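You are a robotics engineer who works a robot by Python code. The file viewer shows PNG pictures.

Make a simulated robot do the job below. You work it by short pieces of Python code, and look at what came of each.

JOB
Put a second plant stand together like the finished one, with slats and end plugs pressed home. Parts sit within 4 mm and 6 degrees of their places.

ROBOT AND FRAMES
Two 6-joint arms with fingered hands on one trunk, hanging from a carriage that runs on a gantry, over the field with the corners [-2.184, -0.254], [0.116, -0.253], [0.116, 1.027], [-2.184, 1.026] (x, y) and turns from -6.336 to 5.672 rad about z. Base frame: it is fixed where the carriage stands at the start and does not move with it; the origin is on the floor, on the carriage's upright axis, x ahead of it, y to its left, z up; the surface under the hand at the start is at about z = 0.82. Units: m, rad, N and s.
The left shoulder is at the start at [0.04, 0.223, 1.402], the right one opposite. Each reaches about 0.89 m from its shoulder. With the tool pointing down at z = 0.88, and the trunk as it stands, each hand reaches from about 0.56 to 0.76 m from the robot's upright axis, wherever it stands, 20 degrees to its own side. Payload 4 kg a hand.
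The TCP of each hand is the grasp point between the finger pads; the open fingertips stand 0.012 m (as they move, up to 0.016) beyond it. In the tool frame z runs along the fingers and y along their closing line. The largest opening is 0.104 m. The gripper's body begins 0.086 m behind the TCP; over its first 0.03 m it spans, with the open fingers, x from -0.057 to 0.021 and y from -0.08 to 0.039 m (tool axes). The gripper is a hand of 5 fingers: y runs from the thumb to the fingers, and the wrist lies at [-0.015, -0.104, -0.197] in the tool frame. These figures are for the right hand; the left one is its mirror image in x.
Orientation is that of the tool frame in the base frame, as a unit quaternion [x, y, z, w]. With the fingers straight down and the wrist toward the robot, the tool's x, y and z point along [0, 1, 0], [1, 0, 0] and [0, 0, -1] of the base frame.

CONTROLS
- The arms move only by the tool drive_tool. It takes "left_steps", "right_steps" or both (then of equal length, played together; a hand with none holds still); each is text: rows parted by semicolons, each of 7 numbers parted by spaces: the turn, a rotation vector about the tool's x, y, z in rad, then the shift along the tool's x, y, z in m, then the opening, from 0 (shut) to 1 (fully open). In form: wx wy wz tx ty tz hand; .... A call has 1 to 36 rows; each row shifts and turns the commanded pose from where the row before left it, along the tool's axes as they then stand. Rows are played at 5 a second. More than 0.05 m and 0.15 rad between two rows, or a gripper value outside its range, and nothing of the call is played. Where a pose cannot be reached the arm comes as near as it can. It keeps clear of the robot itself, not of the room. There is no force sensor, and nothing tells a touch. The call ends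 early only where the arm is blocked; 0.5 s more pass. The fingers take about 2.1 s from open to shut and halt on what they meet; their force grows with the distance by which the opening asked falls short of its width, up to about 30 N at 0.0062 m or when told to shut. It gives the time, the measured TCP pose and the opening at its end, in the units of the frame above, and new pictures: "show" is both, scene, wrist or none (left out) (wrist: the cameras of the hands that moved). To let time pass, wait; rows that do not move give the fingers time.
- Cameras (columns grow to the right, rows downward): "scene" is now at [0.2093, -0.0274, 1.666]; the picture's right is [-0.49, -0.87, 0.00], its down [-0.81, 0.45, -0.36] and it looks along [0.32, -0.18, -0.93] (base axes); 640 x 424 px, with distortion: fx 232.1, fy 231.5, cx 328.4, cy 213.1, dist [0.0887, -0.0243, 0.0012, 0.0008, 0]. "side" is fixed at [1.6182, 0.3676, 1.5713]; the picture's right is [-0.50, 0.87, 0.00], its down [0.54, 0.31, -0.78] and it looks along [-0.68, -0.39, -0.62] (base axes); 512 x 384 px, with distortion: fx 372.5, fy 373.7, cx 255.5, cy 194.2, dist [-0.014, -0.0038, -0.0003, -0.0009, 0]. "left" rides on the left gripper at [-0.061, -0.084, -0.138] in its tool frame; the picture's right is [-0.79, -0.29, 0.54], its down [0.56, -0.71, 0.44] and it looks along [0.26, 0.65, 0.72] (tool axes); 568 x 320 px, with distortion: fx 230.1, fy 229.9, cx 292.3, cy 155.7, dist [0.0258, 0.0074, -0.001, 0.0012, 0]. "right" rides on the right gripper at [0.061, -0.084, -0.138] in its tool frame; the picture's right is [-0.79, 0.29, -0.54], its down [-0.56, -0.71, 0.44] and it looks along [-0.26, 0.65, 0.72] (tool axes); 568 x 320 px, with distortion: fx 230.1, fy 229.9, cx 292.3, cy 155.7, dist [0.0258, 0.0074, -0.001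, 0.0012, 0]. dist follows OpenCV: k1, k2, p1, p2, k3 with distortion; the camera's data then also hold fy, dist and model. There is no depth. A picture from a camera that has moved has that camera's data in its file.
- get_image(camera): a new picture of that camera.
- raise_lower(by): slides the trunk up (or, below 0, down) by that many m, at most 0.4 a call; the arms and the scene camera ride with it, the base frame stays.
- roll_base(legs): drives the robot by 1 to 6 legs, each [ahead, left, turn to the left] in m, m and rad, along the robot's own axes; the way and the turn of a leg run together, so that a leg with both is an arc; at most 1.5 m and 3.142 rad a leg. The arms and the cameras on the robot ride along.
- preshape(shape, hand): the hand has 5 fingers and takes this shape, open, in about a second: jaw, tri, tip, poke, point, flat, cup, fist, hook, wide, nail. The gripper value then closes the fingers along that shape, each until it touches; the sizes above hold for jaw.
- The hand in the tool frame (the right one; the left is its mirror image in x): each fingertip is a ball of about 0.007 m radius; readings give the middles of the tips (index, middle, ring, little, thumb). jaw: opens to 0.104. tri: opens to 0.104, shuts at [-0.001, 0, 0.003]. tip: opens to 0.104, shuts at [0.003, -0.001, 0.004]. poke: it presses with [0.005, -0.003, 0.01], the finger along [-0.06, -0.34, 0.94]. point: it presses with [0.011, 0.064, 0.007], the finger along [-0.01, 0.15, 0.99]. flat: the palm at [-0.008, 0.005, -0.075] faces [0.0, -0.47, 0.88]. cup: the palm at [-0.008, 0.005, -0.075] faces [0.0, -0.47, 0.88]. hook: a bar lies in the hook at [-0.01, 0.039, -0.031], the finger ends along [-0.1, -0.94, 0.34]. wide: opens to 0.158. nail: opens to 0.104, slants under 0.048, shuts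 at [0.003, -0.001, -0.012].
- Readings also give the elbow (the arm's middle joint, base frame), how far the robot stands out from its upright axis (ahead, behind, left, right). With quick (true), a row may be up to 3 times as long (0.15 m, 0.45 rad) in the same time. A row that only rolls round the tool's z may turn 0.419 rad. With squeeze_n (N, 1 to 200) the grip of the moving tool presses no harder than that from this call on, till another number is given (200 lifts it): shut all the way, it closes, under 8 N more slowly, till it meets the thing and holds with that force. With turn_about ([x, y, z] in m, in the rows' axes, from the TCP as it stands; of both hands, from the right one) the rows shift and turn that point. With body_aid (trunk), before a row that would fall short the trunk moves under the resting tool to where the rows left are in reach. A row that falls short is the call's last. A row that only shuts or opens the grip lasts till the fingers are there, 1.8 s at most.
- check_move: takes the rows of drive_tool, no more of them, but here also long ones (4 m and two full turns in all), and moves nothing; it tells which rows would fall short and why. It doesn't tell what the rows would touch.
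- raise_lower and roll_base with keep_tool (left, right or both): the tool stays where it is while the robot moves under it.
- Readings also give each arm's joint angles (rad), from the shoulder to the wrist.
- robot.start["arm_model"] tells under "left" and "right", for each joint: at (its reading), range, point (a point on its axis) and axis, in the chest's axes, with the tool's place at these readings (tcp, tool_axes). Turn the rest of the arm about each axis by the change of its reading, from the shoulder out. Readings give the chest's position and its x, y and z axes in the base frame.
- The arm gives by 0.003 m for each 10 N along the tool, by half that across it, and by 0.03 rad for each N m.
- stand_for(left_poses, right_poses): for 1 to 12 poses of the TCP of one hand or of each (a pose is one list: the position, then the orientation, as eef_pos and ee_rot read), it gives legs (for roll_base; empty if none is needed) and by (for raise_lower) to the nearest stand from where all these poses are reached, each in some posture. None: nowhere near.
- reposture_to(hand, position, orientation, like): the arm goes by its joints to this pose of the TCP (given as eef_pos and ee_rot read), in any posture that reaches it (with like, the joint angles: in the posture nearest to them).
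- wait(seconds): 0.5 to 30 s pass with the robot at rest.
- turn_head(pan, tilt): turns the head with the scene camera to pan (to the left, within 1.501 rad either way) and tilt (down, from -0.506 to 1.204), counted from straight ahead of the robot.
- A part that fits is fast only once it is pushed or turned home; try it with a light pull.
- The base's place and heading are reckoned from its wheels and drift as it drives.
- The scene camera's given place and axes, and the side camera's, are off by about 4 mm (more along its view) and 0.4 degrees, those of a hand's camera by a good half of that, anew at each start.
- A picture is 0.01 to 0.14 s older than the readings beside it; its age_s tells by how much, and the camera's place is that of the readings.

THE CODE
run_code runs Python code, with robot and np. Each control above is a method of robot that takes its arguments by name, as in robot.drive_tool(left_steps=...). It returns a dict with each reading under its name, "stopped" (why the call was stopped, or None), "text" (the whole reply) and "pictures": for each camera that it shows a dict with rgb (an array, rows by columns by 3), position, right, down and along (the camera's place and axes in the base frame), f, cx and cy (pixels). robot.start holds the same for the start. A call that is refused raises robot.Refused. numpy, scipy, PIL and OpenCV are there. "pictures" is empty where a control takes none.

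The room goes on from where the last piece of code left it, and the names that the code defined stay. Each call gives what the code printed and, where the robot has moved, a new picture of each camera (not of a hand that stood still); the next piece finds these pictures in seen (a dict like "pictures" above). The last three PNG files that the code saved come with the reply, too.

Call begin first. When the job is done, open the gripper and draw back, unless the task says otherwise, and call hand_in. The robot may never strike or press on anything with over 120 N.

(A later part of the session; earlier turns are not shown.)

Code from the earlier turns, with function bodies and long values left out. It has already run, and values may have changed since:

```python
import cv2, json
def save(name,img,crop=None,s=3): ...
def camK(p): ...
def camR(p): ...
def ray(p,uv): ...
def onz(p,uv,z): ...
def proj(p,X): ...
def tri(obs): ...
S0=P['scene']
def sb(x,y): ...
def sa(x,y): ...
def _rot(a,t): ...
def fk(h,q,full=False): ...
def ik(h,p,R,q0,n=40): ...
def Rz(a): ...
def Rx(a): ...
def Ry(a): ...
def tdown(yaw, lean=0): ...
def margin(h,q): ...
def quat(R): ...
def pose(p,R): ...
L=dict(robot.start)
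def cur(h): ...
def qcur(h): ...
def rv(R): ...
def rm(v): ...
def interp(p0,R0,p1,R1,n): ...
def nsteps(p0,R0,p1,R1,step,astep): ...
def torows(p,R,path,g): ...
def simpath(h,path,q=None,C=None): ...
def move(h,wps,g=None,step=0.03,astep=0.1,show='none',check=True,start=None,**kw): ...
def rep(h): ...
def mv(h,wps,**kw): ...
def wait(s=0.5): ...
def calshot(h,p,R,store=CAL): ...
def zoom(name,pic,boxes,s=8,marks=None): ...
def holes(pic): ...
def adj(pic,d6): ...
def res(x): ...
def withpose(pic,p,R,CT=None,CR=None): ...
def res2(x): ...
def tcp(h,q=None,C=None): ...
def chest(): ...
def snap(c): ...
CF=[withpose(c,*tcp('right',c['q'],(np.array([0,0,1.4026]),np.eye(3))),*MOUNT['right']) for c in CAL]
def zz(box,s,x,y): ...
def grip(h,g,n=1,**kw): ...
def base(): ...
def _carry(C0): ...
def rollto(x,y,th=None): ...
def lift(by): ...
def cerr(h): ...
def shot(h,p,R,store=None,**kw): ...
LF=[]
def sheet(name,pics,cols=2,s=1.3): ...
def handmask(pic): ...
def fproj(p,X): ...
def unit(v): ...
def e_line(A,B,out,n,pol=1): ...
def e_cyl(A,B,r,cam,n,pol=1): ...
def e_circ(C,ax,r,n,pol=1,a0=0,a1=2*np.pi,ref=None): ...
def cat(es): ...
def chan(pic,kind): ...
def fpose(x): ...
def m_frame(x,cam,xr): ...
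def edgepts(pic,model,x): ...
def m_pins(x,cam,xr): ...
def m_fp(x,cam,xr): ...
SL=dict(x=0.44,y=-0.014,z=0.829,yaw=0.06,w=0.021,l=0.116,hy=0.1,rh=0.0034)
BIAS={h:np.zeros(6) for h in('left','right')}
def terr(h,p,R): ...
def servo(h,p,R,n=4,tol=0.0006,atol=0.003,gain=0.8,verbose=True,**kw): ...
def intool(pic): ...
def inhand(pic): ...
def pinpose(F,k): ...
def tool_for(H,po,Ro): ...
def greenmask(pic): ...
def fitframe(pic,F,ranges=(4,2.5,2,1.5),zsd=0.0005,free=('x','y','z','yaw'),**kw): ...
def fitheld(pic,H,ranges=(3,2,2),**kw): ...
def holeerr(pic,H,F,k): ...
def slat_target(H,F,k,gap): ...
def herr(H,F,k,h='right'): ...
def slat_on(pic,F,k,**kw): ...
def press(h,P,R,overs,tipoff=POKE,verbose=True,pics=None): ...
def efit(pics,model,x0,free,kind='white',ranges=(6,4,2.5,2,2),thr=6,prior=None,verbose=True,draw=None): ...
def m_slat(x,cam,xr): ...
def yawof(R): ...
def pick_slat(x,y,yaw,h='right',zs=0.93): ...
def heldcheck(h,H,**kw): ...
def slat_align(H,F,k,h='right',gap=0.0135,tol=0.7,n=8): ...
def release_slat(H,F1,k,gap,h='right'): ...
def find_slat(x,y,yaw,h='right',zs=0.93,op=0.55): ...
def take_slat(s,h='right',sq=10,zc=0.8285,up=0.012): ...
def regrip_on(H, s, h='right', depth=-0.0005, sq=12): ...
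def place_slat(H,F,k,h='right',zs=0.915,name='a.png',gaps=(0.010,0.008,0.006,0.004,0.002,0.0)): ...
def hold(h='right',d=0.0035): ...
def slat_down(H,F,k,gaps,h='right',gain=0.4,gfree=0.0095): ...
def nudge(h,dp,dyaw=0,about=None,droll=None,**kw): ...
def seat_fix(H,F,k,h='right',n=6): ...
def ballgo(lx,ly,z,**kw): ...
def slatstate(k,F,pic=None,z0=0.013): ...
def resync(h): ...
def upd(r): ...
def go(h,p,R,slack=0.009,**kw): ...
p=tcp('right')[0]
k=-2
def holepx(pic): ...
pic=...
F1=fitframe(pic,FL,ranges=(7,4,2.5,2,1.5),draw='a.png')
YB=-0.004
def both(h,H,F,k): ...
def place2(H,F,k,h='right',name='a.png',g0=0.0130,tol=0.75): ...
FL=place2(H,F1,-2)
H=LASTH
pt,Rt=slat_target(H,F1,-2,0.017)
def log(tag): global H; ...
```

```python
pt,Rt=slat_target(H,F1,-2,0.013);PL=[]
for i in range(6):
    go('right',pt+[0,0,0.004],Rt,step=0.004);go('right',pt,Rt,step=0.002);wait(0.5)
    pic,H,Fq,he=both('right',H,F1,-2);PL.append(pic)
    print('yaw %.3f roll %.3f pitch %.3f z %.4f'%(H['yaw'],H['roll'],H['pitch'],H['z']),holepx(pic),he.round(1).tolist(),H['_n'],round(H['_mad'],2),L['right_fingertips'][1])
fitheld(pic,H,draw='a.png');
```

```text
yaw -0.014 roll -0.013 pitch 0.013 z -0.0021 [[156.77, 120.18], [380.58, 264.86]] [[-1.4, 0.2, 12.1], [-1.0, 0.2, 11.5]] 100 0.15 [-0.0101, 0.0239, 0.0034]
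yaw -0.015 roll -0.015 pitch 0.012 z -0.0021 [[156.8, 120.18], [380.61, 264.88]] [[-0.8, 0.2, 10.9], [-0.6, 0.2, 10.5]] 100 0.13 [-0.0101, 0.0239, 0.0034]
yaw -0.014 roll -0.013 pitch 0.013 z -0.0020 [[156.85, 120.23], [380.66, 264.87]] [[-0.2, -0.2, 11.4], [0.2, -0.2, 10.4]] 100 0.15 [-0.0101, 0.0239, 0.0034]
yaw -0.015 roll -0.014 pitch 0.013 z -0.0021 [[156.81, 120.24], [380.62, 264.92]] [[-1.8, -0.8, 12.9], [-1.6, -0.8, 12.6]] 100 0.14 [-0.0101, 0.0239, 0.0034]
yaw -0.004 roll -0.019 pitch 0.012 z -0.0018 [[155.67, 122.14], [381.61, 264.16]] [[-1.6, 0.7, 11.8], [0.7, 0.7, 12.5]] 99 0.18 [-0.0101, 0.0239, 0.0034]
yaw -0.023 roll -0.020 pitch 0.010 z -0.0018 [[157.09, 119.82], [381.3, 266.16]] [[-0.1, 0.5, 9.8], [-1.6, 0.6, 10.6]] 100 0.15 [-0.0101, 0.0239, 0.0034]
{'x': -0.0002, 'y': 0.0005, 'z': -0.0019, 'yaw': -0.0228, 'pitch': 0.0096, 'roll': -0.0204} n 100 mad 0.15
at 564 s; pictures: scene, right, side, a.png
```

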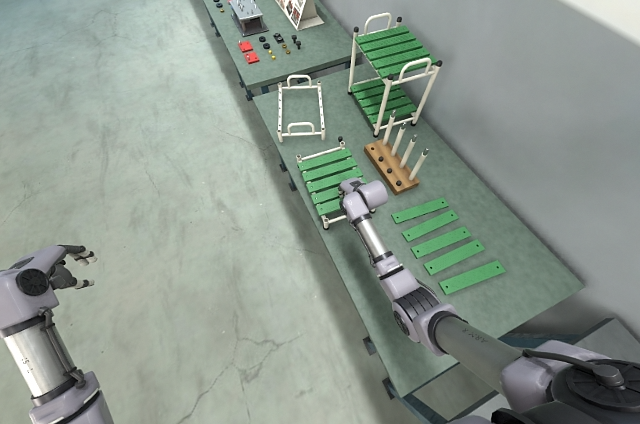

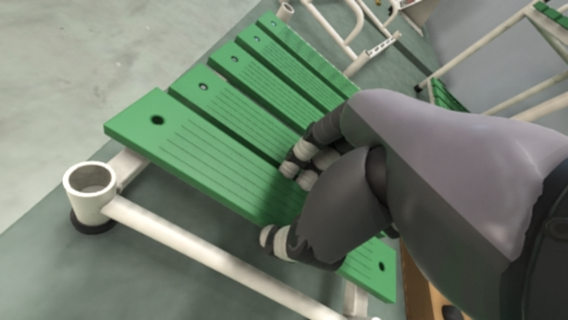

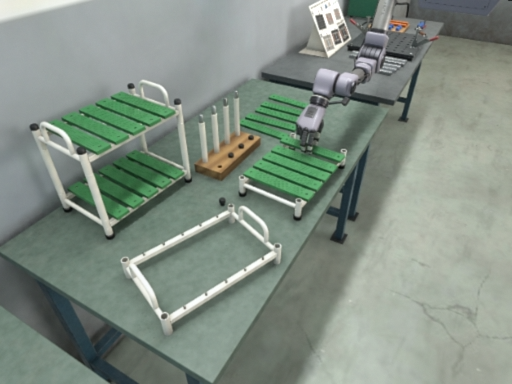

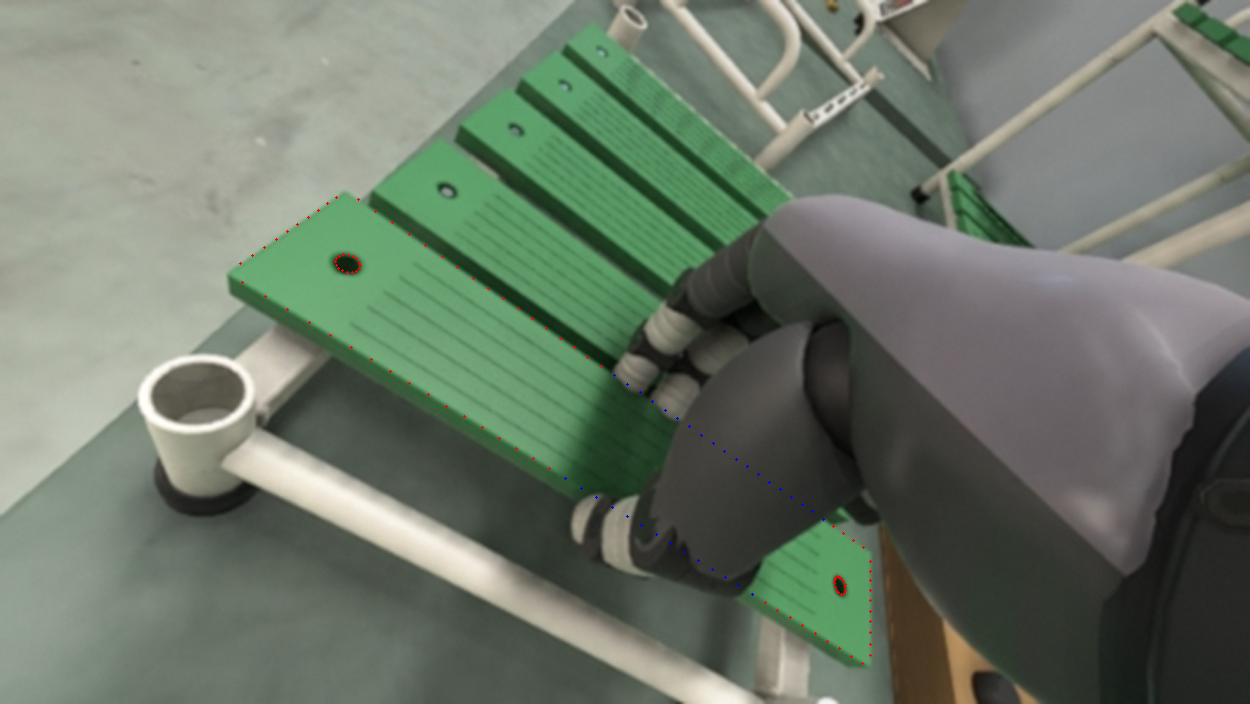

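```python
def place3(H,F,k,h='right',name='a.png',g0=0.0165,tol=0.7,tries=4):
    Rp=Rz(F['yaw'])
    for tr in range(tries):
        pt,Rt=slat_target(H,F,k,g0);go(h,pt+[0,0,0.003],Rt,step=0.004,slack=0.015);go(h,pt,Rt,step=0.0015,slack=0.015);wait(0.5)
        for i in range(10):
            pic,H,Fq,he=both(h,H,F,k);e=he/1000;ez=e[:,2]-g0
            if np.linalg.norm(he[:,:2],axis=1).max()<tol and abs(ez.mean())<0.0015 and abs(ez[0]-ez[1])<0.002: break
            dyaw=(e[0,0]-e[1,0])/0.2;droll=-(ez[0]-ez[1])/0.2
            dp=-Rp@np.array([e[:,0].mean(),e[:,1].mean(),ez.mean()])*0.6
            dyaw=0.7*dyaw if abs(dyaw)>0.002 else 0;droll=0.7*droll if abs(droll)>0.006 else 0
            BIAS[h]+=np.r_[dp,Rp@[droll,0,dyaw]]
            go(h,pt+[0,0,0.003],Rt,step=0.003,slack=0.015);go(h,pt,Rt,step=0.0015,slack=0.015);wait(0.5)
        print(' al',i,he.round(1).tolist(),'Hz %.4f'%H['z'])
        if np.linalg.norm(he[:,:2],axis=1).max()>1.2: continue
        for gap in(0.0075,0.005,0.003,0.001):
            go(h,pt+[0,0,gap-g0],Rt,step=0.0018,slack=0.015);wait(0.5)
            pic,H,Fq,he=both(h,H,F,k);print(' gap',gap,he.round(1).tolist())
            globals()['LASTH']=H
            if he[:,2].mean()-gap*1000>1.6 and gap<0.007 or np.ptp(he[:,2])>5: break
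        if he[:,2].max()<8.3: break
        print(' retry');go(h,pt,Rt,step=0.003,slack=0.015);wait(0.5);pic,H=heldcheck(h,H,ranges=(6,3,2),verbose=False)
    else:
        zoom(name,pic,[(90,70,230,190),(320,220,420,320)],4);raise AssertionError('not on pins')
    g=max(gap,he[:,2].mean()/1000-0.0008)
    go(h,pt+[0,0,g-g0],Rt,step=0.003,slack=0.015);grip(h,0.43,2)
    go(h,pt+[0,0,0.005],Rt,step=0.004,slack=0.015);go(h,pt+[0,0,0.016],Rt,step=0.01,slack=0.015);wait(0.5)
    pic=snap(h);Fq=fitframe(pic,F,verbose=False);e=slatstate(k,Fq,pic)
    zoom(name,pic,[(90,90,230,210),(310,220,410,320)],4)
    return dict(F,covered=tuple(F.get('covered',()))+(k,))
FL=place3(H,F1,-2)
```

```text
al 9 [[-3.1, 0.1, 17.0], [3.5, 0.2, 16.0]] Hz -0.0021
 al 9 [[0.3, 0.2, 16.1], [-0.4, 0.2, 16.2]] Hz -0.0024
 gap 0.0075 [[1.0, 0.4, 9.5], [1.0, 0.4, 9.0]]
 gap 0.005 [[0.9, 0.5, 8.3], [0.8, 0.5, 5.3]]
rests [[0.8, 0.3, 0.2], [0.2, 0.3, 0.9]] 102 0.13
at 619 s; pictures: scene, right, side, a.png
```

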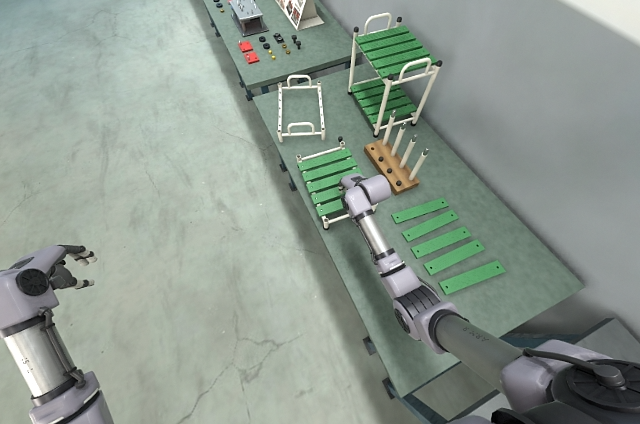

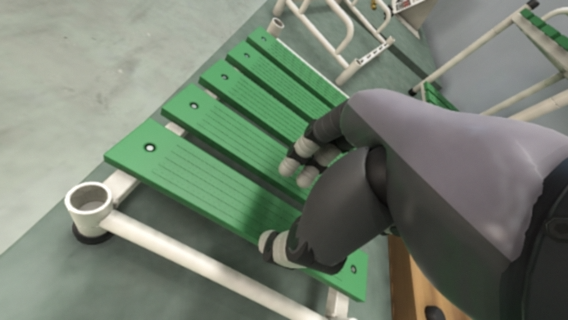

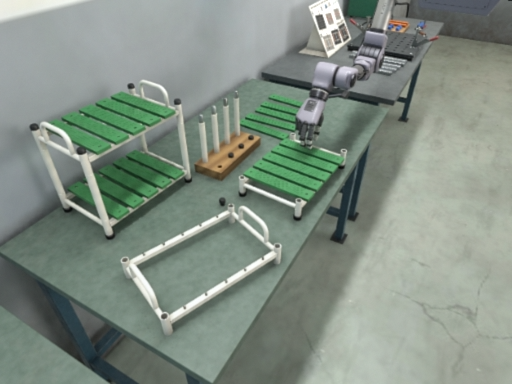

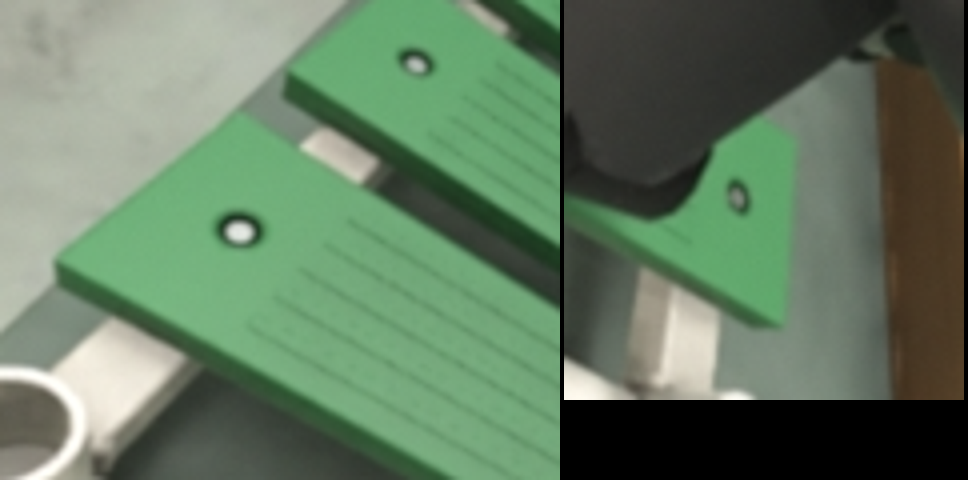

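```python
def deck(pics,F):
    Fq=efit([dict(p,mask=greenmask(p)) for p in pics],m_fp,dict(F,covered=(-2,-1,0,1,2)),['x','y','z','yaw'],ranges=(6,4,2,1.5),prior={'z':0.002})
    for k in range(-2,3):
        pp,Rp=pinpose(Fq,k)
        s=efit(pics,m_slat,dict(SL,x=pp[0],y=pp[1],z=pp[2]+0.010,yaw=Fq['yaw'],pitch=0,roll=0),['x','y','z','yaw','roll'],kind='green',ranges=(2.5,2,1.5),verbose=False)
        o,R=fpose(s);e=np.array([Rp.T@(o+R@[0,sg*.1,-0.0095]-(pp+Rp@[0,sg*.1,0])) for sg in(1,-1)])*1000
        print(' slat',k,e.round(1).tolist(),s['_n'],round(s['_mad'],2))
    return Fq
go('right',[0.57,-0.02,0.95],tdown(-0.06));rollto(0.09,0.27);resync('right')
DV=[((0.62,-0.03,0.95),tdown(-0.07)),((0.70,-0.13,0.95),tdown(0.3,-0.1)),((0.66,-0.15,0.96),tdown(-0.3,-0.2))]
D1=[shot('right',p,R) for p,R in DV]
FL=deck(D1,FL)
grip('right',0.0,2,squeeze_n=200);print(L['right_fingertips'])
TRI=np.array([0.0,0.0,0.0115])
def press(h,P,R,overs,tipoff=TRI,verbose=True,pics=None,comp=0.35,up=0.02):
    P=np.array(P,float);pt=P-R@tipoff
    go(h,pt+[0,0,up],R,step=0.025);servo(h,pt+[0,0,0.008],R,n=2,gain=0.6,tol=0.0012,atol=0.01,verbose=False,step=0.008)
    c,Rc=chest();sh=c+Rc@[0.04,-0.223 if h=='right' else 0.223,0];d=pt-sh;d[2]=0;d=unit(d);out=[]
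    for ov in overs:
        r=go(h,pt-[0,0,ov]-comp*ov*d,R,step=0.003,slack=0.03);wait(0.5)
        e=terr(h,pt,R);out.append(e)
        if verbose: print(' over %.0f'%(ov*1000),'pos',(e*1000).round(1),'tips z',[f[2] for f in L[h+'_fingertips']])
        if pics is not None: pics.append(snap(h))
    go(h,pt+[0,0,0.002],R,step=0.004,slack=0.03);go(h,pt+[0,0,up],R,step=0.01)
    return out
pp,Rp=pinpose(FL,-2)
for sg in(1,-1): press('right',pp+Rp@[0,sg*0.088,0.010],tdown(FL['yaw']),[0.002,0.006,0.010,0.014])
```

```text
base [0.089  0.2699 0.0035] [0.0898, 0.2699, 0.006]
{'x': 0.6781, 'y': -0.0191, 'z': 0.8882, 'yaw': -0.0697} n 126 mad 0.42
 slat -2 [[0.1, -0.7, 3.5], [-0.5, -0.7, 5.0]] 118 0.12
 slat -1 [[-0.0, 0.0, 2.8], [-0.5, 0.0, 3.8]] 243 0.33
 slat 0 [[-0.2, -0.0, 1.7], [-1.2, -0.0, 3.0]] 297 0.32
 slat 1 [[-0.5, -0.1, 2.0], [-1.0, -0.1, 1.7]] 299 0.3
 slat 2 [[-0.7, 0.1, 1.6], [-1.4, 0.1, 2.8]] 262 0.21
[[0.0068, 0.0033, 0.0039], [-0.0099, -0.0005, 0.0029], [-0.0263, -0.0068, -0.0585], [-0.0429, -0.0099, -0.0636], [-0.0007, -0.0024, 0.002]]
EXTRA {'right hand out of reach, approached as far as the arm can': "row 9 (row 9: the arm would meet the robot's body; short by 0.003 m and 0.0 rad)"}
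Traceback (most recent call last):
  File "code55", line 28, in <module>
    for sg in(1,-1): press('right',pp+Rp@[0,sg*0.088,0.010],tdown(FL['yaw']),[0.002,0.006,0.010,0.014])
                     ~~~~~^^^^^^^^^^^^^^^^^^^^^^^^^^^^^^^^^^^^^^^^^^^^^^^^^^^^^^^^^^^^^^^^^^^^^^^^^^^^^
  File "code55", line 18, in press
    go(h,pt+[0,0,up],R,step=0.025);servo(h,pt+[0,0,0.008],R,n=2,gain=0.6,tol=0.0012,atol=0.01,verbose=False,step=0.008)
    ~~^^^^^^^^^^^^^^^^^^^^^^^^^^^^
  File "code49", line 19, in go
    raise RuntimeError('off target %s q=%s | %s'%((e*1000).round(1),qcur(h),r['text'][-300:]))
RuntimeError: off target [  9.8 -24.    6.1   5.7  21.1 -24.6] q=[ 0.049 -0.199  1.778 -0.237 -1.199  0.059] |  [0.0, -2.094]
trunk travel left (down, up): [-0.575, 0.225]
robot x, y, heading: [0.0903, 0.2699, 0.006]
stands out: [0.656, 0.094, 0.487, 0.289]
chest position: [0.0903, 0.2689, 1.402]
chest axes: [[1.0, 0.0035, 0.0001], [-0.0035, 1.0, -0.0002], [-0.0001, 0.0002, 1.0]]
head pan, tilt: [-0.45, 1.1]
at 632 s; pictures: scene, right, left, side
```

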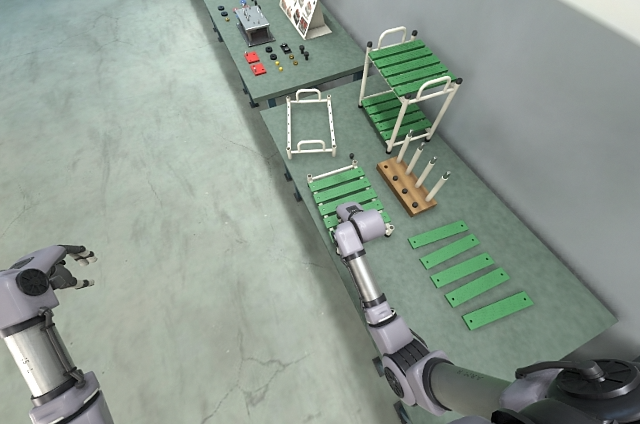

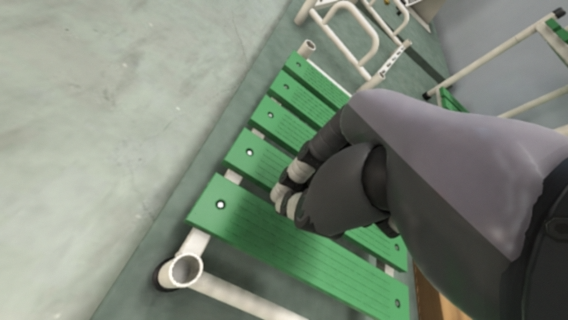

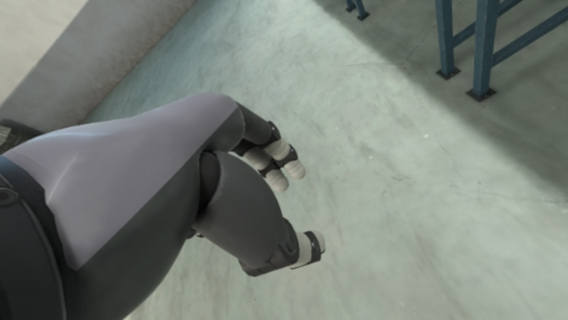

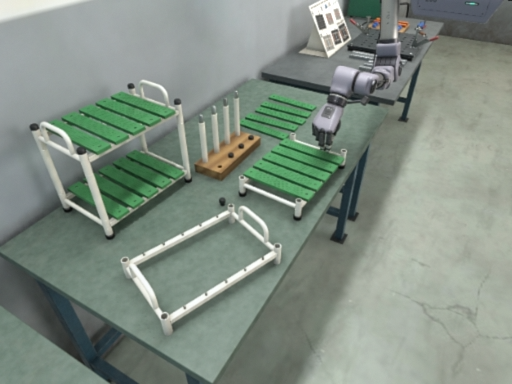

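```python
resync('right');go('right',[0.58,0.0,0.93],tdown(-0.07));rollto(0.10,0.345);resync('right')
pic=shot('right',(0.60,-0.02,0.94),tdown(-0.07));FL=fitframe(pic,FL,ranges=(7,4,2.5,2,1.5))
pp,Rp=pinpose(FL,-2)
for sg in(1,-1): press('right',pp+Rp@[0,sg*0.088,0.010],tdown(FL['yaw']),[0.002,0.006,0.010,0.014])
```

```text
base [0.0993 0.344  0.0045] [0.0986, 0.3454, 0.005]
{'x': 0.6779, 'y': -0.0186, 'z': 0.8878, 'yaw': -0.0693} n 61 mad 0.18
 over 2 pos [ 0.1  0.4  2.   0.5 -5.2  2.7] tips z [0.0039, 0.0029, -0.0651, -0.0697, 0.0012]
 over 6 pos [  0.4   1.9   1.4   4.5 -10.3   2.4] tips z [0.0034, 0.0029, -0.0651, -0.0697, 0.0012]
 over 10 pos [  1.8   1.2   1.8   3.1 -18.3   1.7] tips z [0.0027, 0.0029, -0.0651, -0.0697, 0.0008]
 over 14 pos [  0.8   2.1   0.5   6.9 -19.3   2.6] tips z [0.0027, 0.0029, -0.0651, -0.0697, 0.0008]
 over 2 pos [ 0.6  0.1  3.6 -2.7 -7.   4.3] tips z [0.0047, 0.0029, -0.0651, -0.0699, 0.0012]
 over 6 pos [  0.2   0.5   2.6  -1.1 -10.3   4.2] tips z [0.0041, 0.0029, -0.0651, -0.0699, 0.0012]
 over 10 pos [  0.1   0.6   1.7  -1.6 -13.4   4.6] tips z [0.004, 0.0029, -0.0651, -0.0699, 0.0012]
 over 14 pos [  0.5   1.8   0.5  -0.9 -15.8   6.1] tips z [0.0025, 0.0029, -0.0651, -0.0699, 0.001]
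at 663 s; pictures: scene, right, left, side
```

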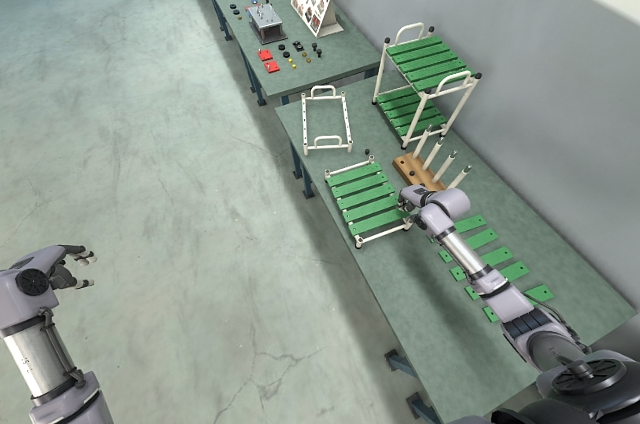

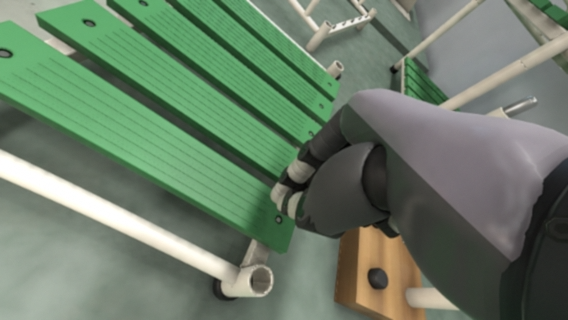

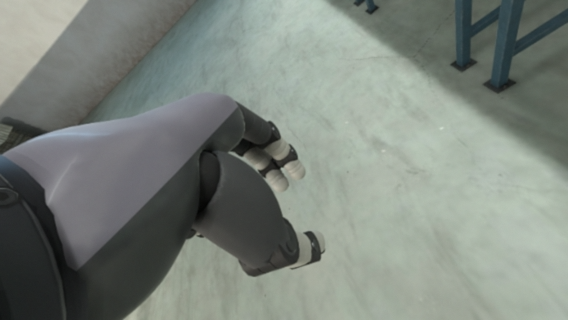

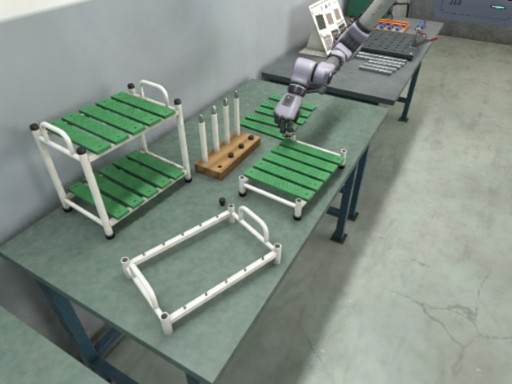

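```python
for k in(-1,0,1,2):
    pp,Rp=pinpose(FL,k);o=press('right',pp+Rp@[0,0.088,0.010],tdown(FL['yaw']),[0.004,0.013],verbose=False);print(k,'L',[(e[:3]*1000).round(1).tolist() for e in o])
go('right',[0.70,0.05,0.93],tdown(-0.07));rollto(0.11,0.20);resync('right')
pic=shot('right',(0.62,-0.07,0.94),tdown(-0.07));FL=fitframe(pic,FL,ranges=(7,4,2.5,2,1.5))
for k in(-1,0,1,2):
    pp,Rp=pinpose(FL,k);o=press('right',pp+Rp@[0,-0.088,0.010],tdown(FL['yaw']),[0.004,0.013],verbose=False);print(k,'R',[(e[:3]*1000).round(1).tolist() for e in o])
go('right',[0.70,-0.10,0.95],tdown(-0.07));rollto(0.09,0.27);resync('right');grip('right',0.43)
D2=[shot('right',p,R) for p,R in DV]
FL=deck(D2,FL)
sheet('a.png',[D1[1]['rgb'][:,:400],D2[1]['rgb'][:,:400]],2,2)
```

```text
-1 L [[-0.3, 0.2, 2.4], [1.5, 0.5, 1.5]]
0 L [[0.8, -0.6, 1.6], [0.0, 0.8, -0.7]]
1 L [[2.8, 1.1, 0.7], [4.9, 1.3, 1.5]]
2 L [[1.8, 0.8, 2.3], [4.2, 0.4, 0.4]]
base [0.1094 0.1978 0.002 ] [0.1071, 0.1963, 0.004]
{'x': 0.6778, 'y': -0.0176, 'z': 0.8894, 'yaw': -0.0685} n 49 mad 0.13
-1 R [[-0.5, 0.4, 0.3], [0.7, 0.1, -1.1]]
0 R [[0.7, -0.1, 2.4], [0.4, -0.3, 0.1]]
1 R [[-1.2, 1.0, -0.0], [-0.9, 1.5, -1.8]]
2 R [[1.5, 0.0, 0.5], [-0.4, 0.5, -0.5]]
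base [0.0893 0.273  0.0022] [0.091, 0.2747, -0.0]
{'x': 0.6769, 'y': -0.0175, 'z': 0.8879, 'yaw': -0.0687} n 129 mad 0.20
 slat -2 [[0.1, -0.6, 2.2], [-0.5, -0.6, 3.2]] 117 0.11
 slat -1 [[0.0, 0.1, 1.3], [-0.4, 0.1, 2.5]] 239 0.19
 slat 0 [[0.3, -0.1, 0.9], [-0.5, -0.1, 1.7]] 297 0.16
 slat 1 [[0.3, -0.0, 0.5], [-0.6, -0.0, 1.6]] 300 0.16
 slat 2 [[-0.2, -0.2, 0.7], [-0.1, -0.2, 1.1]] 262 0.14
at 760 s; pictures: scene, right, left, side, a.png
```

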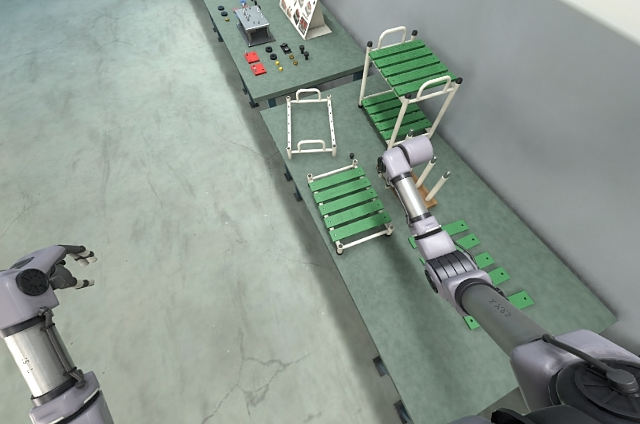

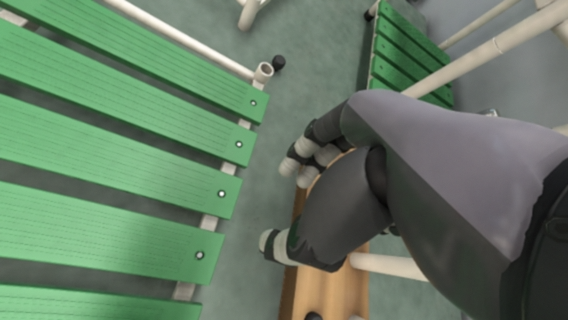

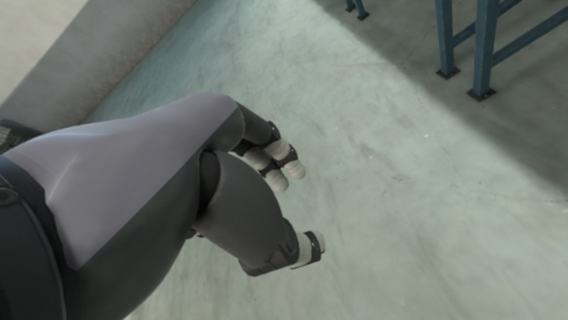

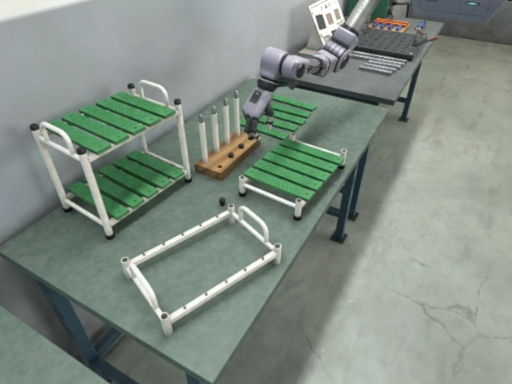

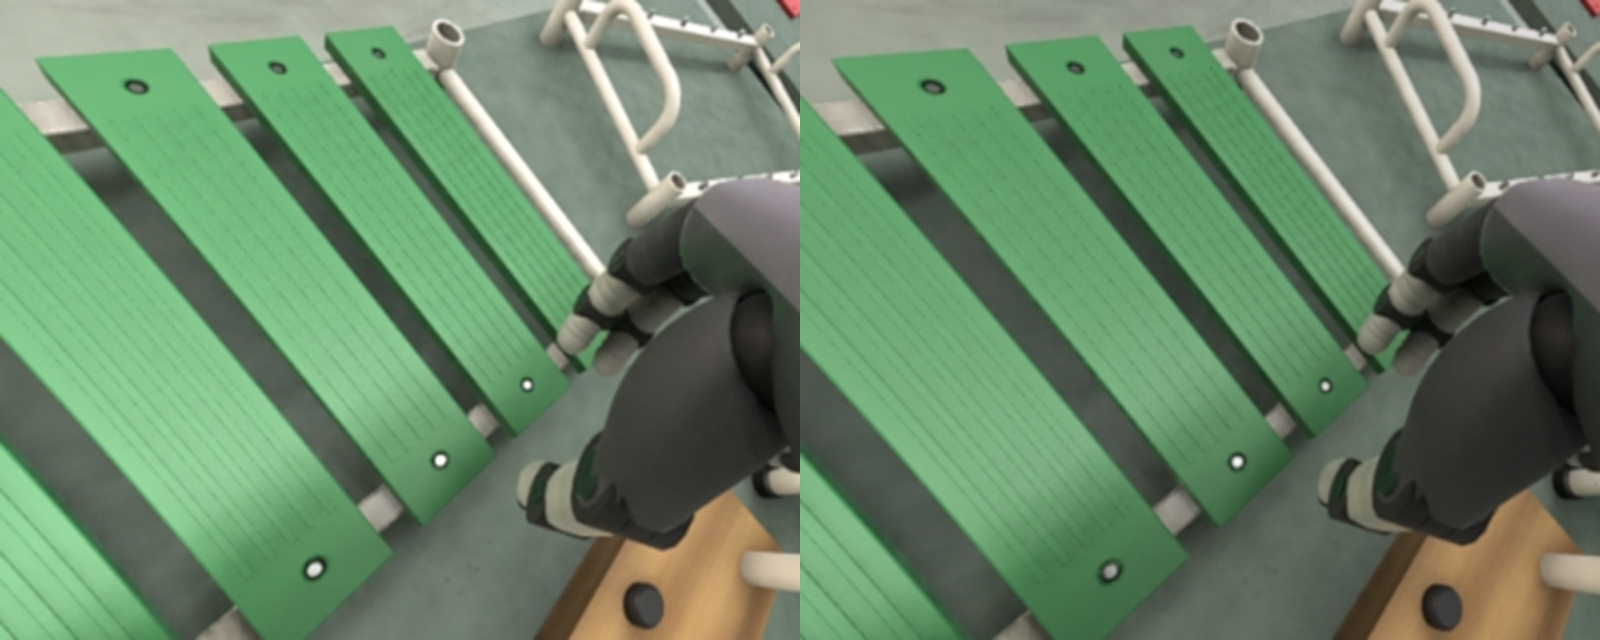

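```python
def armpts(h,q,C):
    c,Rc=C;p,R,pts,axs=fk(h,q,True);sx=1 if h=='right' else -1
    segs=[(pts[1],pts[2],0.065),(pts[2],pts[3],0.065),(pts[3],pts[4],0.05),(pts[4]-0.045*axs[4],pts[4]+0.045*axs[4],0.05),(pts[4],pts[5],0.05),
          (pts[5],p+R@[-0.012*sx,-0.02,-0.10],0.048),(p+R@[0.061*sx,-0.084,-0.138],p+R@[0.04*sx,-0.09,-0.16],0.022),(p+R@[-0.035*sx,0.0,-0.075],p+R@[0.0,0.01,-0.07],0.03)]
    P=[];Rr=[]
    for a,b,r in segs:
        for t in np.linspace(0,1,6): P.append(c+Rc@(a+(b-a)*t));Rr.append(r)
    return np.array(P),np.array(Rr)
OBS={'posts':((0.67,-0.315,0.93),(0.12,0.012,0.105),0),'ref':((1.012,-0.44,0.99),(0.175,0.12,0.175),-0.085),'wall':((0,-1.11,1),(5,0.5,2),0),'table':((0.68,-0.24,0.72),(0.71,0.365,0.1),0),
     'dark':((-0.9,-0.24,0.8),(0.75,0.37,0.13),0),'leaf':((-0.55,-0.45,1.0),(0.2,0.16,0.2),0)}
def clear(h,q,C,obs=None):
    P,r=armpts(h,q,C);out={}
    for k,(c,hs,yw) in (obs or OBS).items():
        d=np.abs((P-np.array(c))@Rz(yw))-np.array(hs);out[k]=float((np.linalg.norm(np.maximum(d,0),axis=1)+np.minimum(d.max(axis=1),0)-r).min())
    k=min(out,key=out.get);return round(out[k],3),k
def mkC(x,y,th,dz=0): return (np.array([x,y,1.4026+dz]),Rz(th))
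QN={'right':np.array([0.3,0.1,1.5,0,-1.2,0]),'left':np.array([0.3,0.1,1.5,0,-1.2,0])}
def solve(h,p,R,C,q0=None):
    c,Rc=C;return ik(h,Rc.T@(np.array(p)-c),Rc.T@R,QN[h] if q0 is None else q0)
def okq(q): return q[1]>(-0.1 if q[0]<0.3 else -0.22) and 0.45<q[2]<2.4 and -1.9<q[4]<-0.35
import itertools
for name,p,Rs in(('plug',(0.905,-0.158,0.845),[(y,l) for y in(-0.4,-0.2,0,0.3) for l in(0,)]),('handle',(0.988,0.0,0.93),[(-0.37,l) for l in(0.2,0.4)])):
    out=[]
    for by,th,dz,(yw,ln) in itertools.product((0.0,0.1,0.2,0.3),(0.2,0.45,0.7),(-0.05,-0.12,-0.2),Rs):
        C=mkC(0.11,by,th,dz);q,ok=solve('right',p,tdown(yw,ln),C)
        if ok and okq(q): out.append((clear('right',q,C),by,th,dz,yw,ln,q.round(2).tolist()))
    out.sort(key=lambda t:-min(t[0][0],0.06)-0.02*t[6][2]);print(name,len(out))
    for o in out[:6]: print('  ',o)
print(onz(S0,(514,286),0.82),onz(S0,(400,137),0.82))
```

```text
plug 81
   ((0.062, 'posts'), 0.1, 0.45, -0.2, -0.2, 0, [0.59, 0.53, 1.2, 0.17, -1.25, 0.47])
   ((0.063, 'posts'), 0.0, 0.45, -0.2, -0.2, 0, [0.67, 0.32, 1.17, -0.06, -1.29, 0.52])
   ((0.065, 'table'), 0.2, 0.7, -0.12, -0.4, 0, [-0.05, 1.02, 1.16, 0.53, -0.88, 1.0])
   ((0.065, 'table'), 0.2, 0.7, -0.12, -0.2, 0, [-0.11, 1.08, 1.16, 0.69, -0.75, 0.78])
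   ((0.065, 'table'), 0.1, 0.45, -0.2, -0.4, 0, [0.62, 0.48, 1.15, 0.01, -1.29, 0.66])
   ((0.06, 'posts'), 0.2, 0.45, -0.2, -0.2, 0, [0.54, 0.72, 1.11, 0.39, -1.14, 0.38])
handle 37
   ((0.097, 'table'), 0.2, 0.7, -0.2, -0.37, 0.4, [0.4, 0.76, 1.31, -0.13, -1.13, 1.0])
   ((0.134, 'table'), 0.3, 0.7, -0.2, -0.37, 0.4, [0.15, 1.04, 1.31, 0.11, -0.97, 1.14])
   ((0.121, 'table'), 0.2, 0.7, -0.2, -0.37, 0.2, [0.54, 0.77, 1.22, 0.05, -1.26, 0.83])
   ((0.085, 'table'), 0.1, 0.7, -0.2, -0.37, 0.4, [0.59, 0.51, 1.21, -0.39, -1.17, 0.95])
   ((0.151, 'table'), 0.3, 0.7, -0.2, -0.37, 0.2, [0.35, 1.01, 1.21, 0.32, -1.11, 0.87])
   ((0.134, 'table'), 0.2, 0.7, -0.12, -0.37, 0.4, [0.36, 0.67, 1.14, -0.26, -0.94, 1.11])
[-0.0318 -0.6012  0.82  ] [ 0.659  -0.6377  0.82  ]
at 760 s; pictures: none, as the robot has not moved
```

```python
def turnto(th):
    C0=chest();b=base();upd(robot.roll_base(legs=[[0,0,float(th-b[2])]]));_carry(C0);print('base',base())
def pathclear(h,p1,R1,obs=None):
    p0,R0=tcp(h);path=interp(p0,R0,np.array(p1,float),R1,nsteps(p0,R0,np.array(p1,float),R1,0.03,0.1));s=simpath(h,path)
    return all(o for q,o in s),min(clear(h,q,chest(),obs) for q,o in s),s[-1][0].round(2)
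go('right',[0.66,-0.10,1.12],tdown(-0.5),step=0.035)
turnto(0.45);rollto(0.11,0.14);lift(-0.17);resync('right');resync('left')
print(tcp('right')[0],qcur('right'))
upd(robot.turn_head(pan=-0.6,tilt=0.75))
UF=[]
for p,R in[((0.88,-0.10,0.96),tdown(-0.2)),((0.895,-0.157,0.91),tdown(-0.1)),((0.86,-0.15,0.90),tdown(0.25))]:
    pc=pathclear('right',p,R);print(pc)
    if pc[0] and pc[1][0]>0.02: shot('right',p,R,UF)
sheet('a.png',UF)
```

```text
base [0.0893 0.273  0.4418]
base [0.1097 0.1382 0.4392] [0.1117, 0.1407, 0.443]
chest [0.1104, 0.1395, 1.232]
[0.7879 0.0408 0.9537] [ 0.513  0.19   1.791 -0.103 -1.721  0.41 ]
(True, (0.074, 'table'), array([ 0.62,  0.54,  1.45,  0.17, -1.52,  0.49]))
(True, (0.063, 'ref'), array([ 0.56,  0.66,  1.3 ,  0.36, -1.3 ,  0.36]))
(True, (0.034, 'posts'), array([ 0.38,  0.8 ,  1.47,  0.7 , -1.24,  0.11]))
at 775 s; pictures: scene, right, left, side, a.png
```

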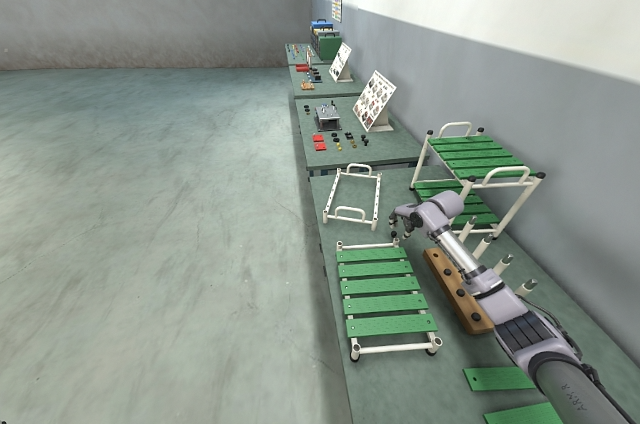

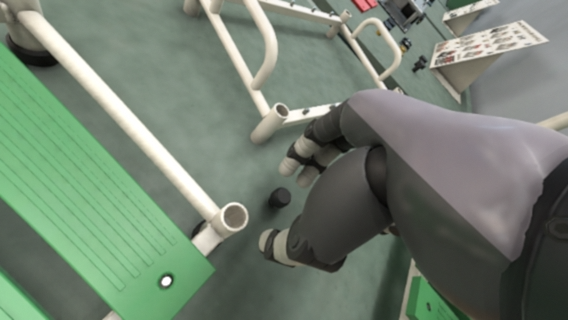

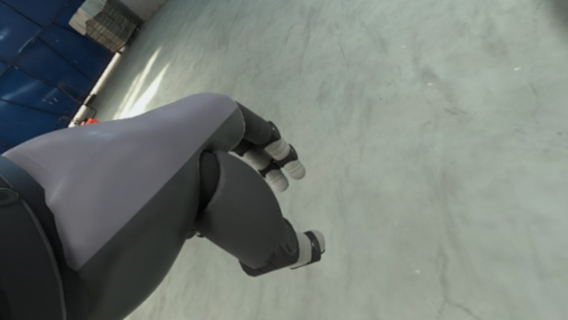

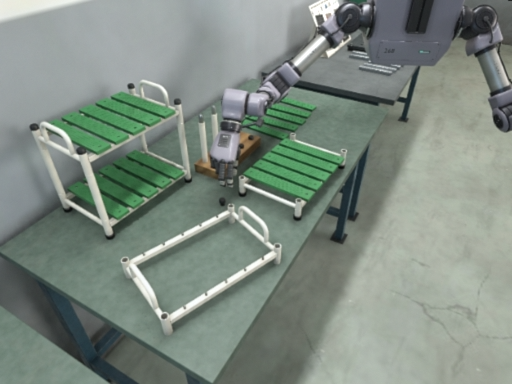

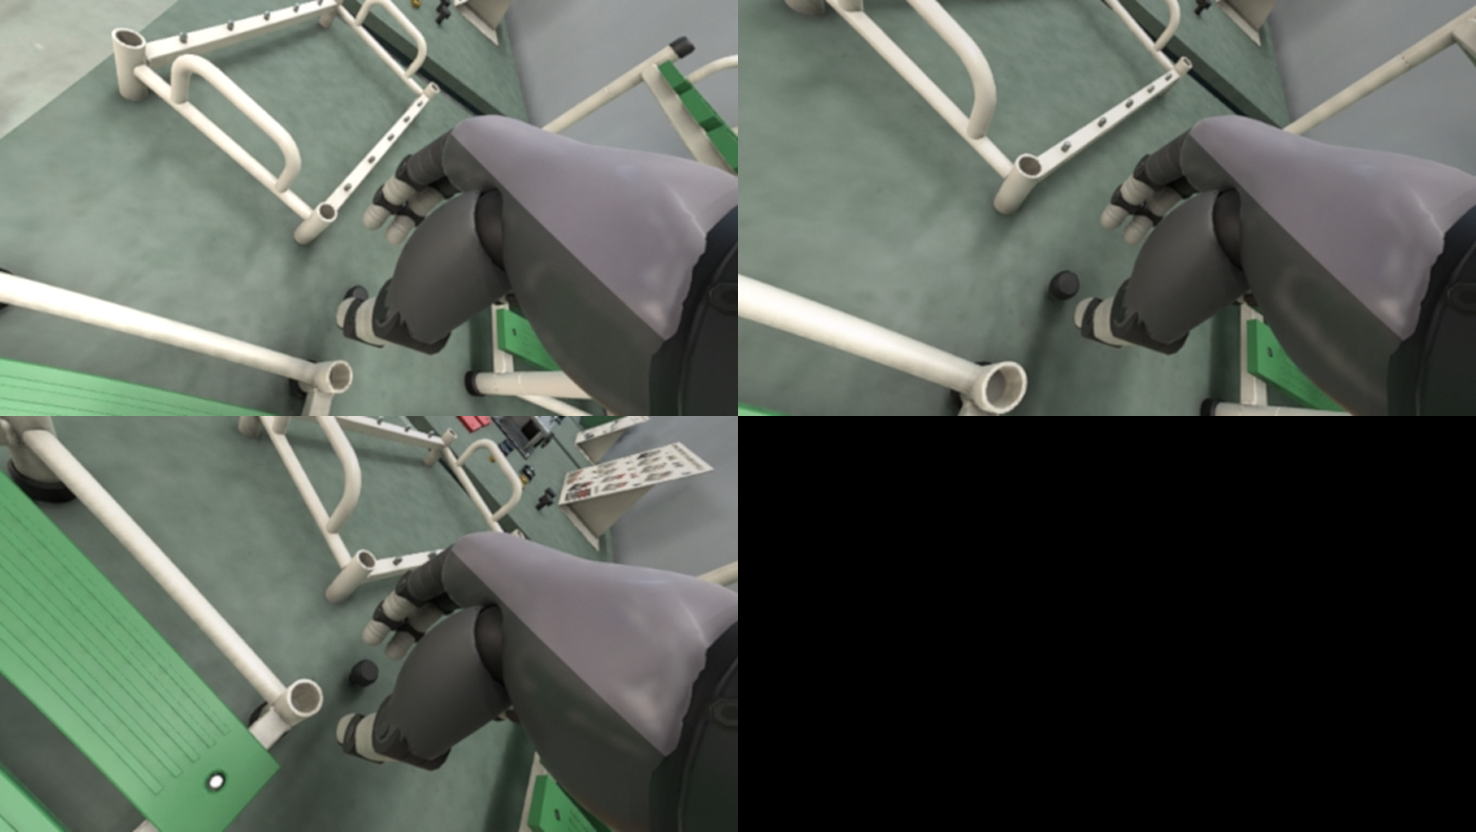

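```python
def m_handle(x,cam,xr):
    o,R=fpose(x);c=R.T@(cam-o);A=np.array;es=[]
    for sx in(-1,1):
        es+=e_cyl(A([sx*x['Lx'],-0.025,x['hz']]),A([sx*x['Lx'],0.025,x['hz']]),x['hr'],c,6)
        for sy in(-1,1): es+=e_cyl(A([sx*x['Lx'],sy*x['hy'],-x['dc']+0.012]),A([sx*x['Lx'],sy*x['hy'],0.005]),x['hr'],c,3)
    return [(X@R.T+o,T@R.T,O@R.T,p) for X,T,O,p in es]
def m_up(x,cam,xr): return m_fp(x,cam,xr)+m_handle(x,cam,xr)
X,r=tri([(UF[0],(327/1.3,212/1.3)),(UF[1],((1027-738)/1.3,163/1.3)),(UF[2],(365/1.3,(560-416)/1.3))]);print(X,r)
X2=onz(UF[0],(128/1.3,38/1.3),X[2]);print(X2,np.linalg.norm(X2-X))
yw=np.arctan2(-(X2-X)[0],(X2-X)[1]);c0=(X+X2)/2+0.16*Rz(yw)[:,0]
U=dict(FL,x=c0[0],y=c0[1],z=X[2],yaw=yw,covered=(),hz=0.035,hy=0.055,hr=0.005)
U=efit(UF,m_fp,U,['x','y','z','yaw'],ranges=(5,3,2))
U=efit(UF,m_up,U,['hz','hy'],ranges=(10,6,3))
U=efit(UF,m_up,U,['x','y','z','yaw','dr','dc','hz','hy','hr','ri','ro'],ranges=(3,2,2,1.5),draw='a.png')
ims=[cv2.resize(p['rgb'][v-20:v+20,u-20:u+20],None,fx=10,fy=10,interpolation=cv2.INTER_CUBIC) for p,(u,v) in[(UF[1],(250,219)),(UF[2],(280,198)),(CF[1],(363,56))]]
sheet('b.png',[np.clip(i.astype(float)*1.8,0,255).astype(np.uint8) for i in ims],3,1)
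```

```text
[ 0.9491 -0.0923  0.8791] [[-1.3, -0.4], [1.3, 2.4], [0.8, -1.3]]
[1.0204 0.0913 0.8791] 0.19698006716585348
{'x': 1.1364, 'y': -0.0583, 'z': 0.8789, 'yaw': -0.3691} n 680 mad 0.42
{'hz': 0.0329, 'hy': 0.054} n 780 mad 0.46
{'x': 1.1366, 'y': -0.0582, 'z': 0.877, 'yaw': -0.3674, 'dr': 0.0163, 'dc': 0.0238, 'hz': 0.0346, 'hy': 0.0541, 'hr': 0.0056, 'ri': 0.007, 'ro': 0.01} n 770 mad 0.41
at 775 s; pictures: a.png, b.png
```

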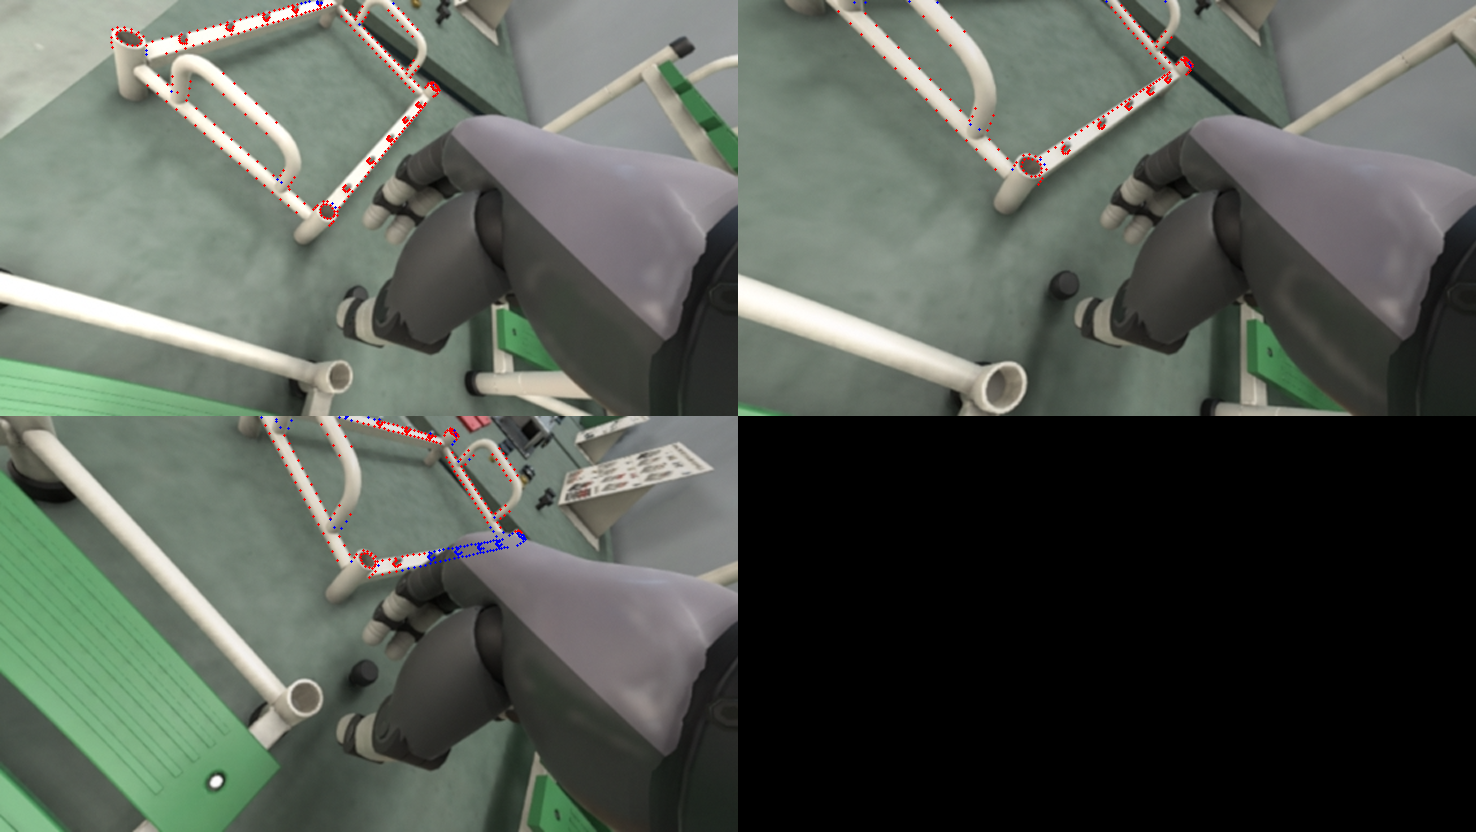

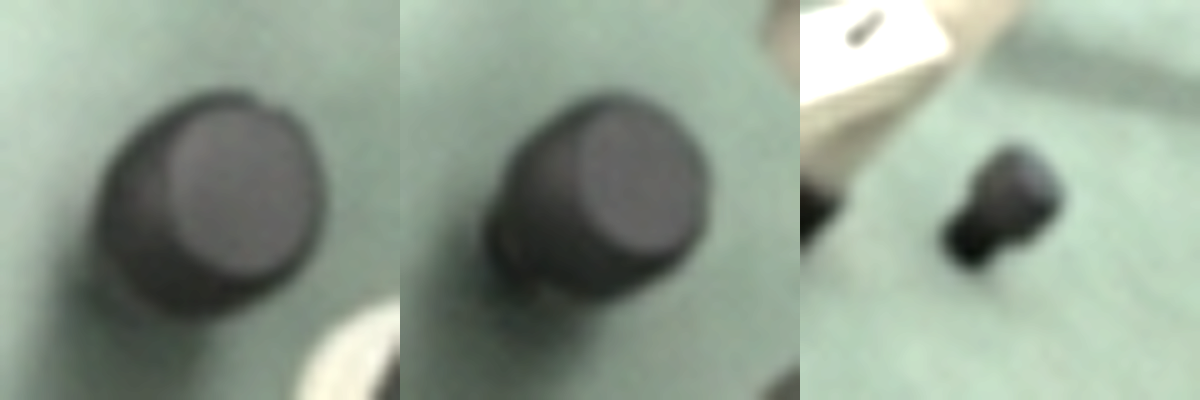

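```python
for p in UF+D2+LF[:3]:
    print((p['position']-p['raw']['position'])*1000,rv(camR(p)@camR(p['raw']).T)*1000,p['q'])
Un=dict(U,dr=0.0185,dc=0.0256,ri=0.0075,ro=0.0097,z=0.88)
for p in UF: efit([p],m_up,Un,['x','y','z','yaw','pitch','roll'] if 0 else ['x','y','z','yaw'],ranges=(4,3,2,1.5))
for p in UF: efit([p],m_up,dict(Un,pitch=0,roll=0),['x','y','z','yaw','pitch','roll'],ranges=(4,3,2,1.5))
```

```text
[ 0.1494 -2.827  -0.3954] [-1.5159  4.0925 -0.6252] [ 0.62   0.548  1.45   0.178 -1.525  0.489]
[ 0.3837 -1.978  -0.4326] [-3.5074  5.0367  3.6882] [ 0.567  0.646  1.285  0.342 -1.299  0.358]
[ 0.2754 -2.2157 -1.2796] [-2.6766  4.9442  1.4932] [ 0.382  0.792  1.464  0.695 -1.234  0.11 ]
[-0.5935 -1.687  -0.8589] [-5.05    5.1132  0.3198] [ 0.164  0.084  1.754  0.03  -1.274  0.086]
[ 0.8237 -2.8017 -0.641 ] [-3.6029  4.8868  4.0908] [ 0.541  0.337  1.208  0.517 -1.269 -0.429]
[-1.5229 -1.6495 -0.4095] [-2.0408  3.4923  3.3529] [ 0.436  0.318  1.379  0.192 -1.391  0.236]
[ 2.185  -2.3556  0.3737] [-2.5127  4.3884  0.8876] [ 0.066  0.068  1.876  0.009 -1.3    0.093]
[ 1.0252 -2.8232  0.4865] [-5.8554  2.8775  3.1182] [ 0.351  0.044  1.492 -0.007 -1.199  0.073]
[ 1.4115 -1.6847 -0.2213] [-1.8992  2.1971  2.622 ] [ 0.546  0.271  1.281  0.239 -1.492  0.002]
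{'x': 1.1365, 'y': -0.0586, 'z': 0.8789, 'yaw': -0.3692} n 354 mad 0.30
{'x': 1.1354, 'y': -0.0565, 'z': 0.881, 'yaw': -0.3653} n 185 mad 0.17
{'x': 1.1375, 'y': -0.0568, 'z': 0.8778, 'yaw': -0.3676} n 232 mad 0.40
{'x': 1.1365, 'y': -0.0584, 'z': 0.8792, 'yaw': -0.3697, 'pitch': -0.0037, 'roll': -0.0039} n 347 mad 0.26
{'x': 1.1376, 'y': -0.0567, 'z': 0.8785, 'yaw': -0.3676, 'pitch': -0.0096, 'roll': -0.0072} n 185 mad 0.26
{'x': 1.1391, 'y': -0.0565, 'z': 0.8768, 'yaw': -0.3679, 'pitch': -0.0057, 'roll': 0.0029} n 239 mad 0.40
at 775 s; pictures: none, as the robot has not moved
```

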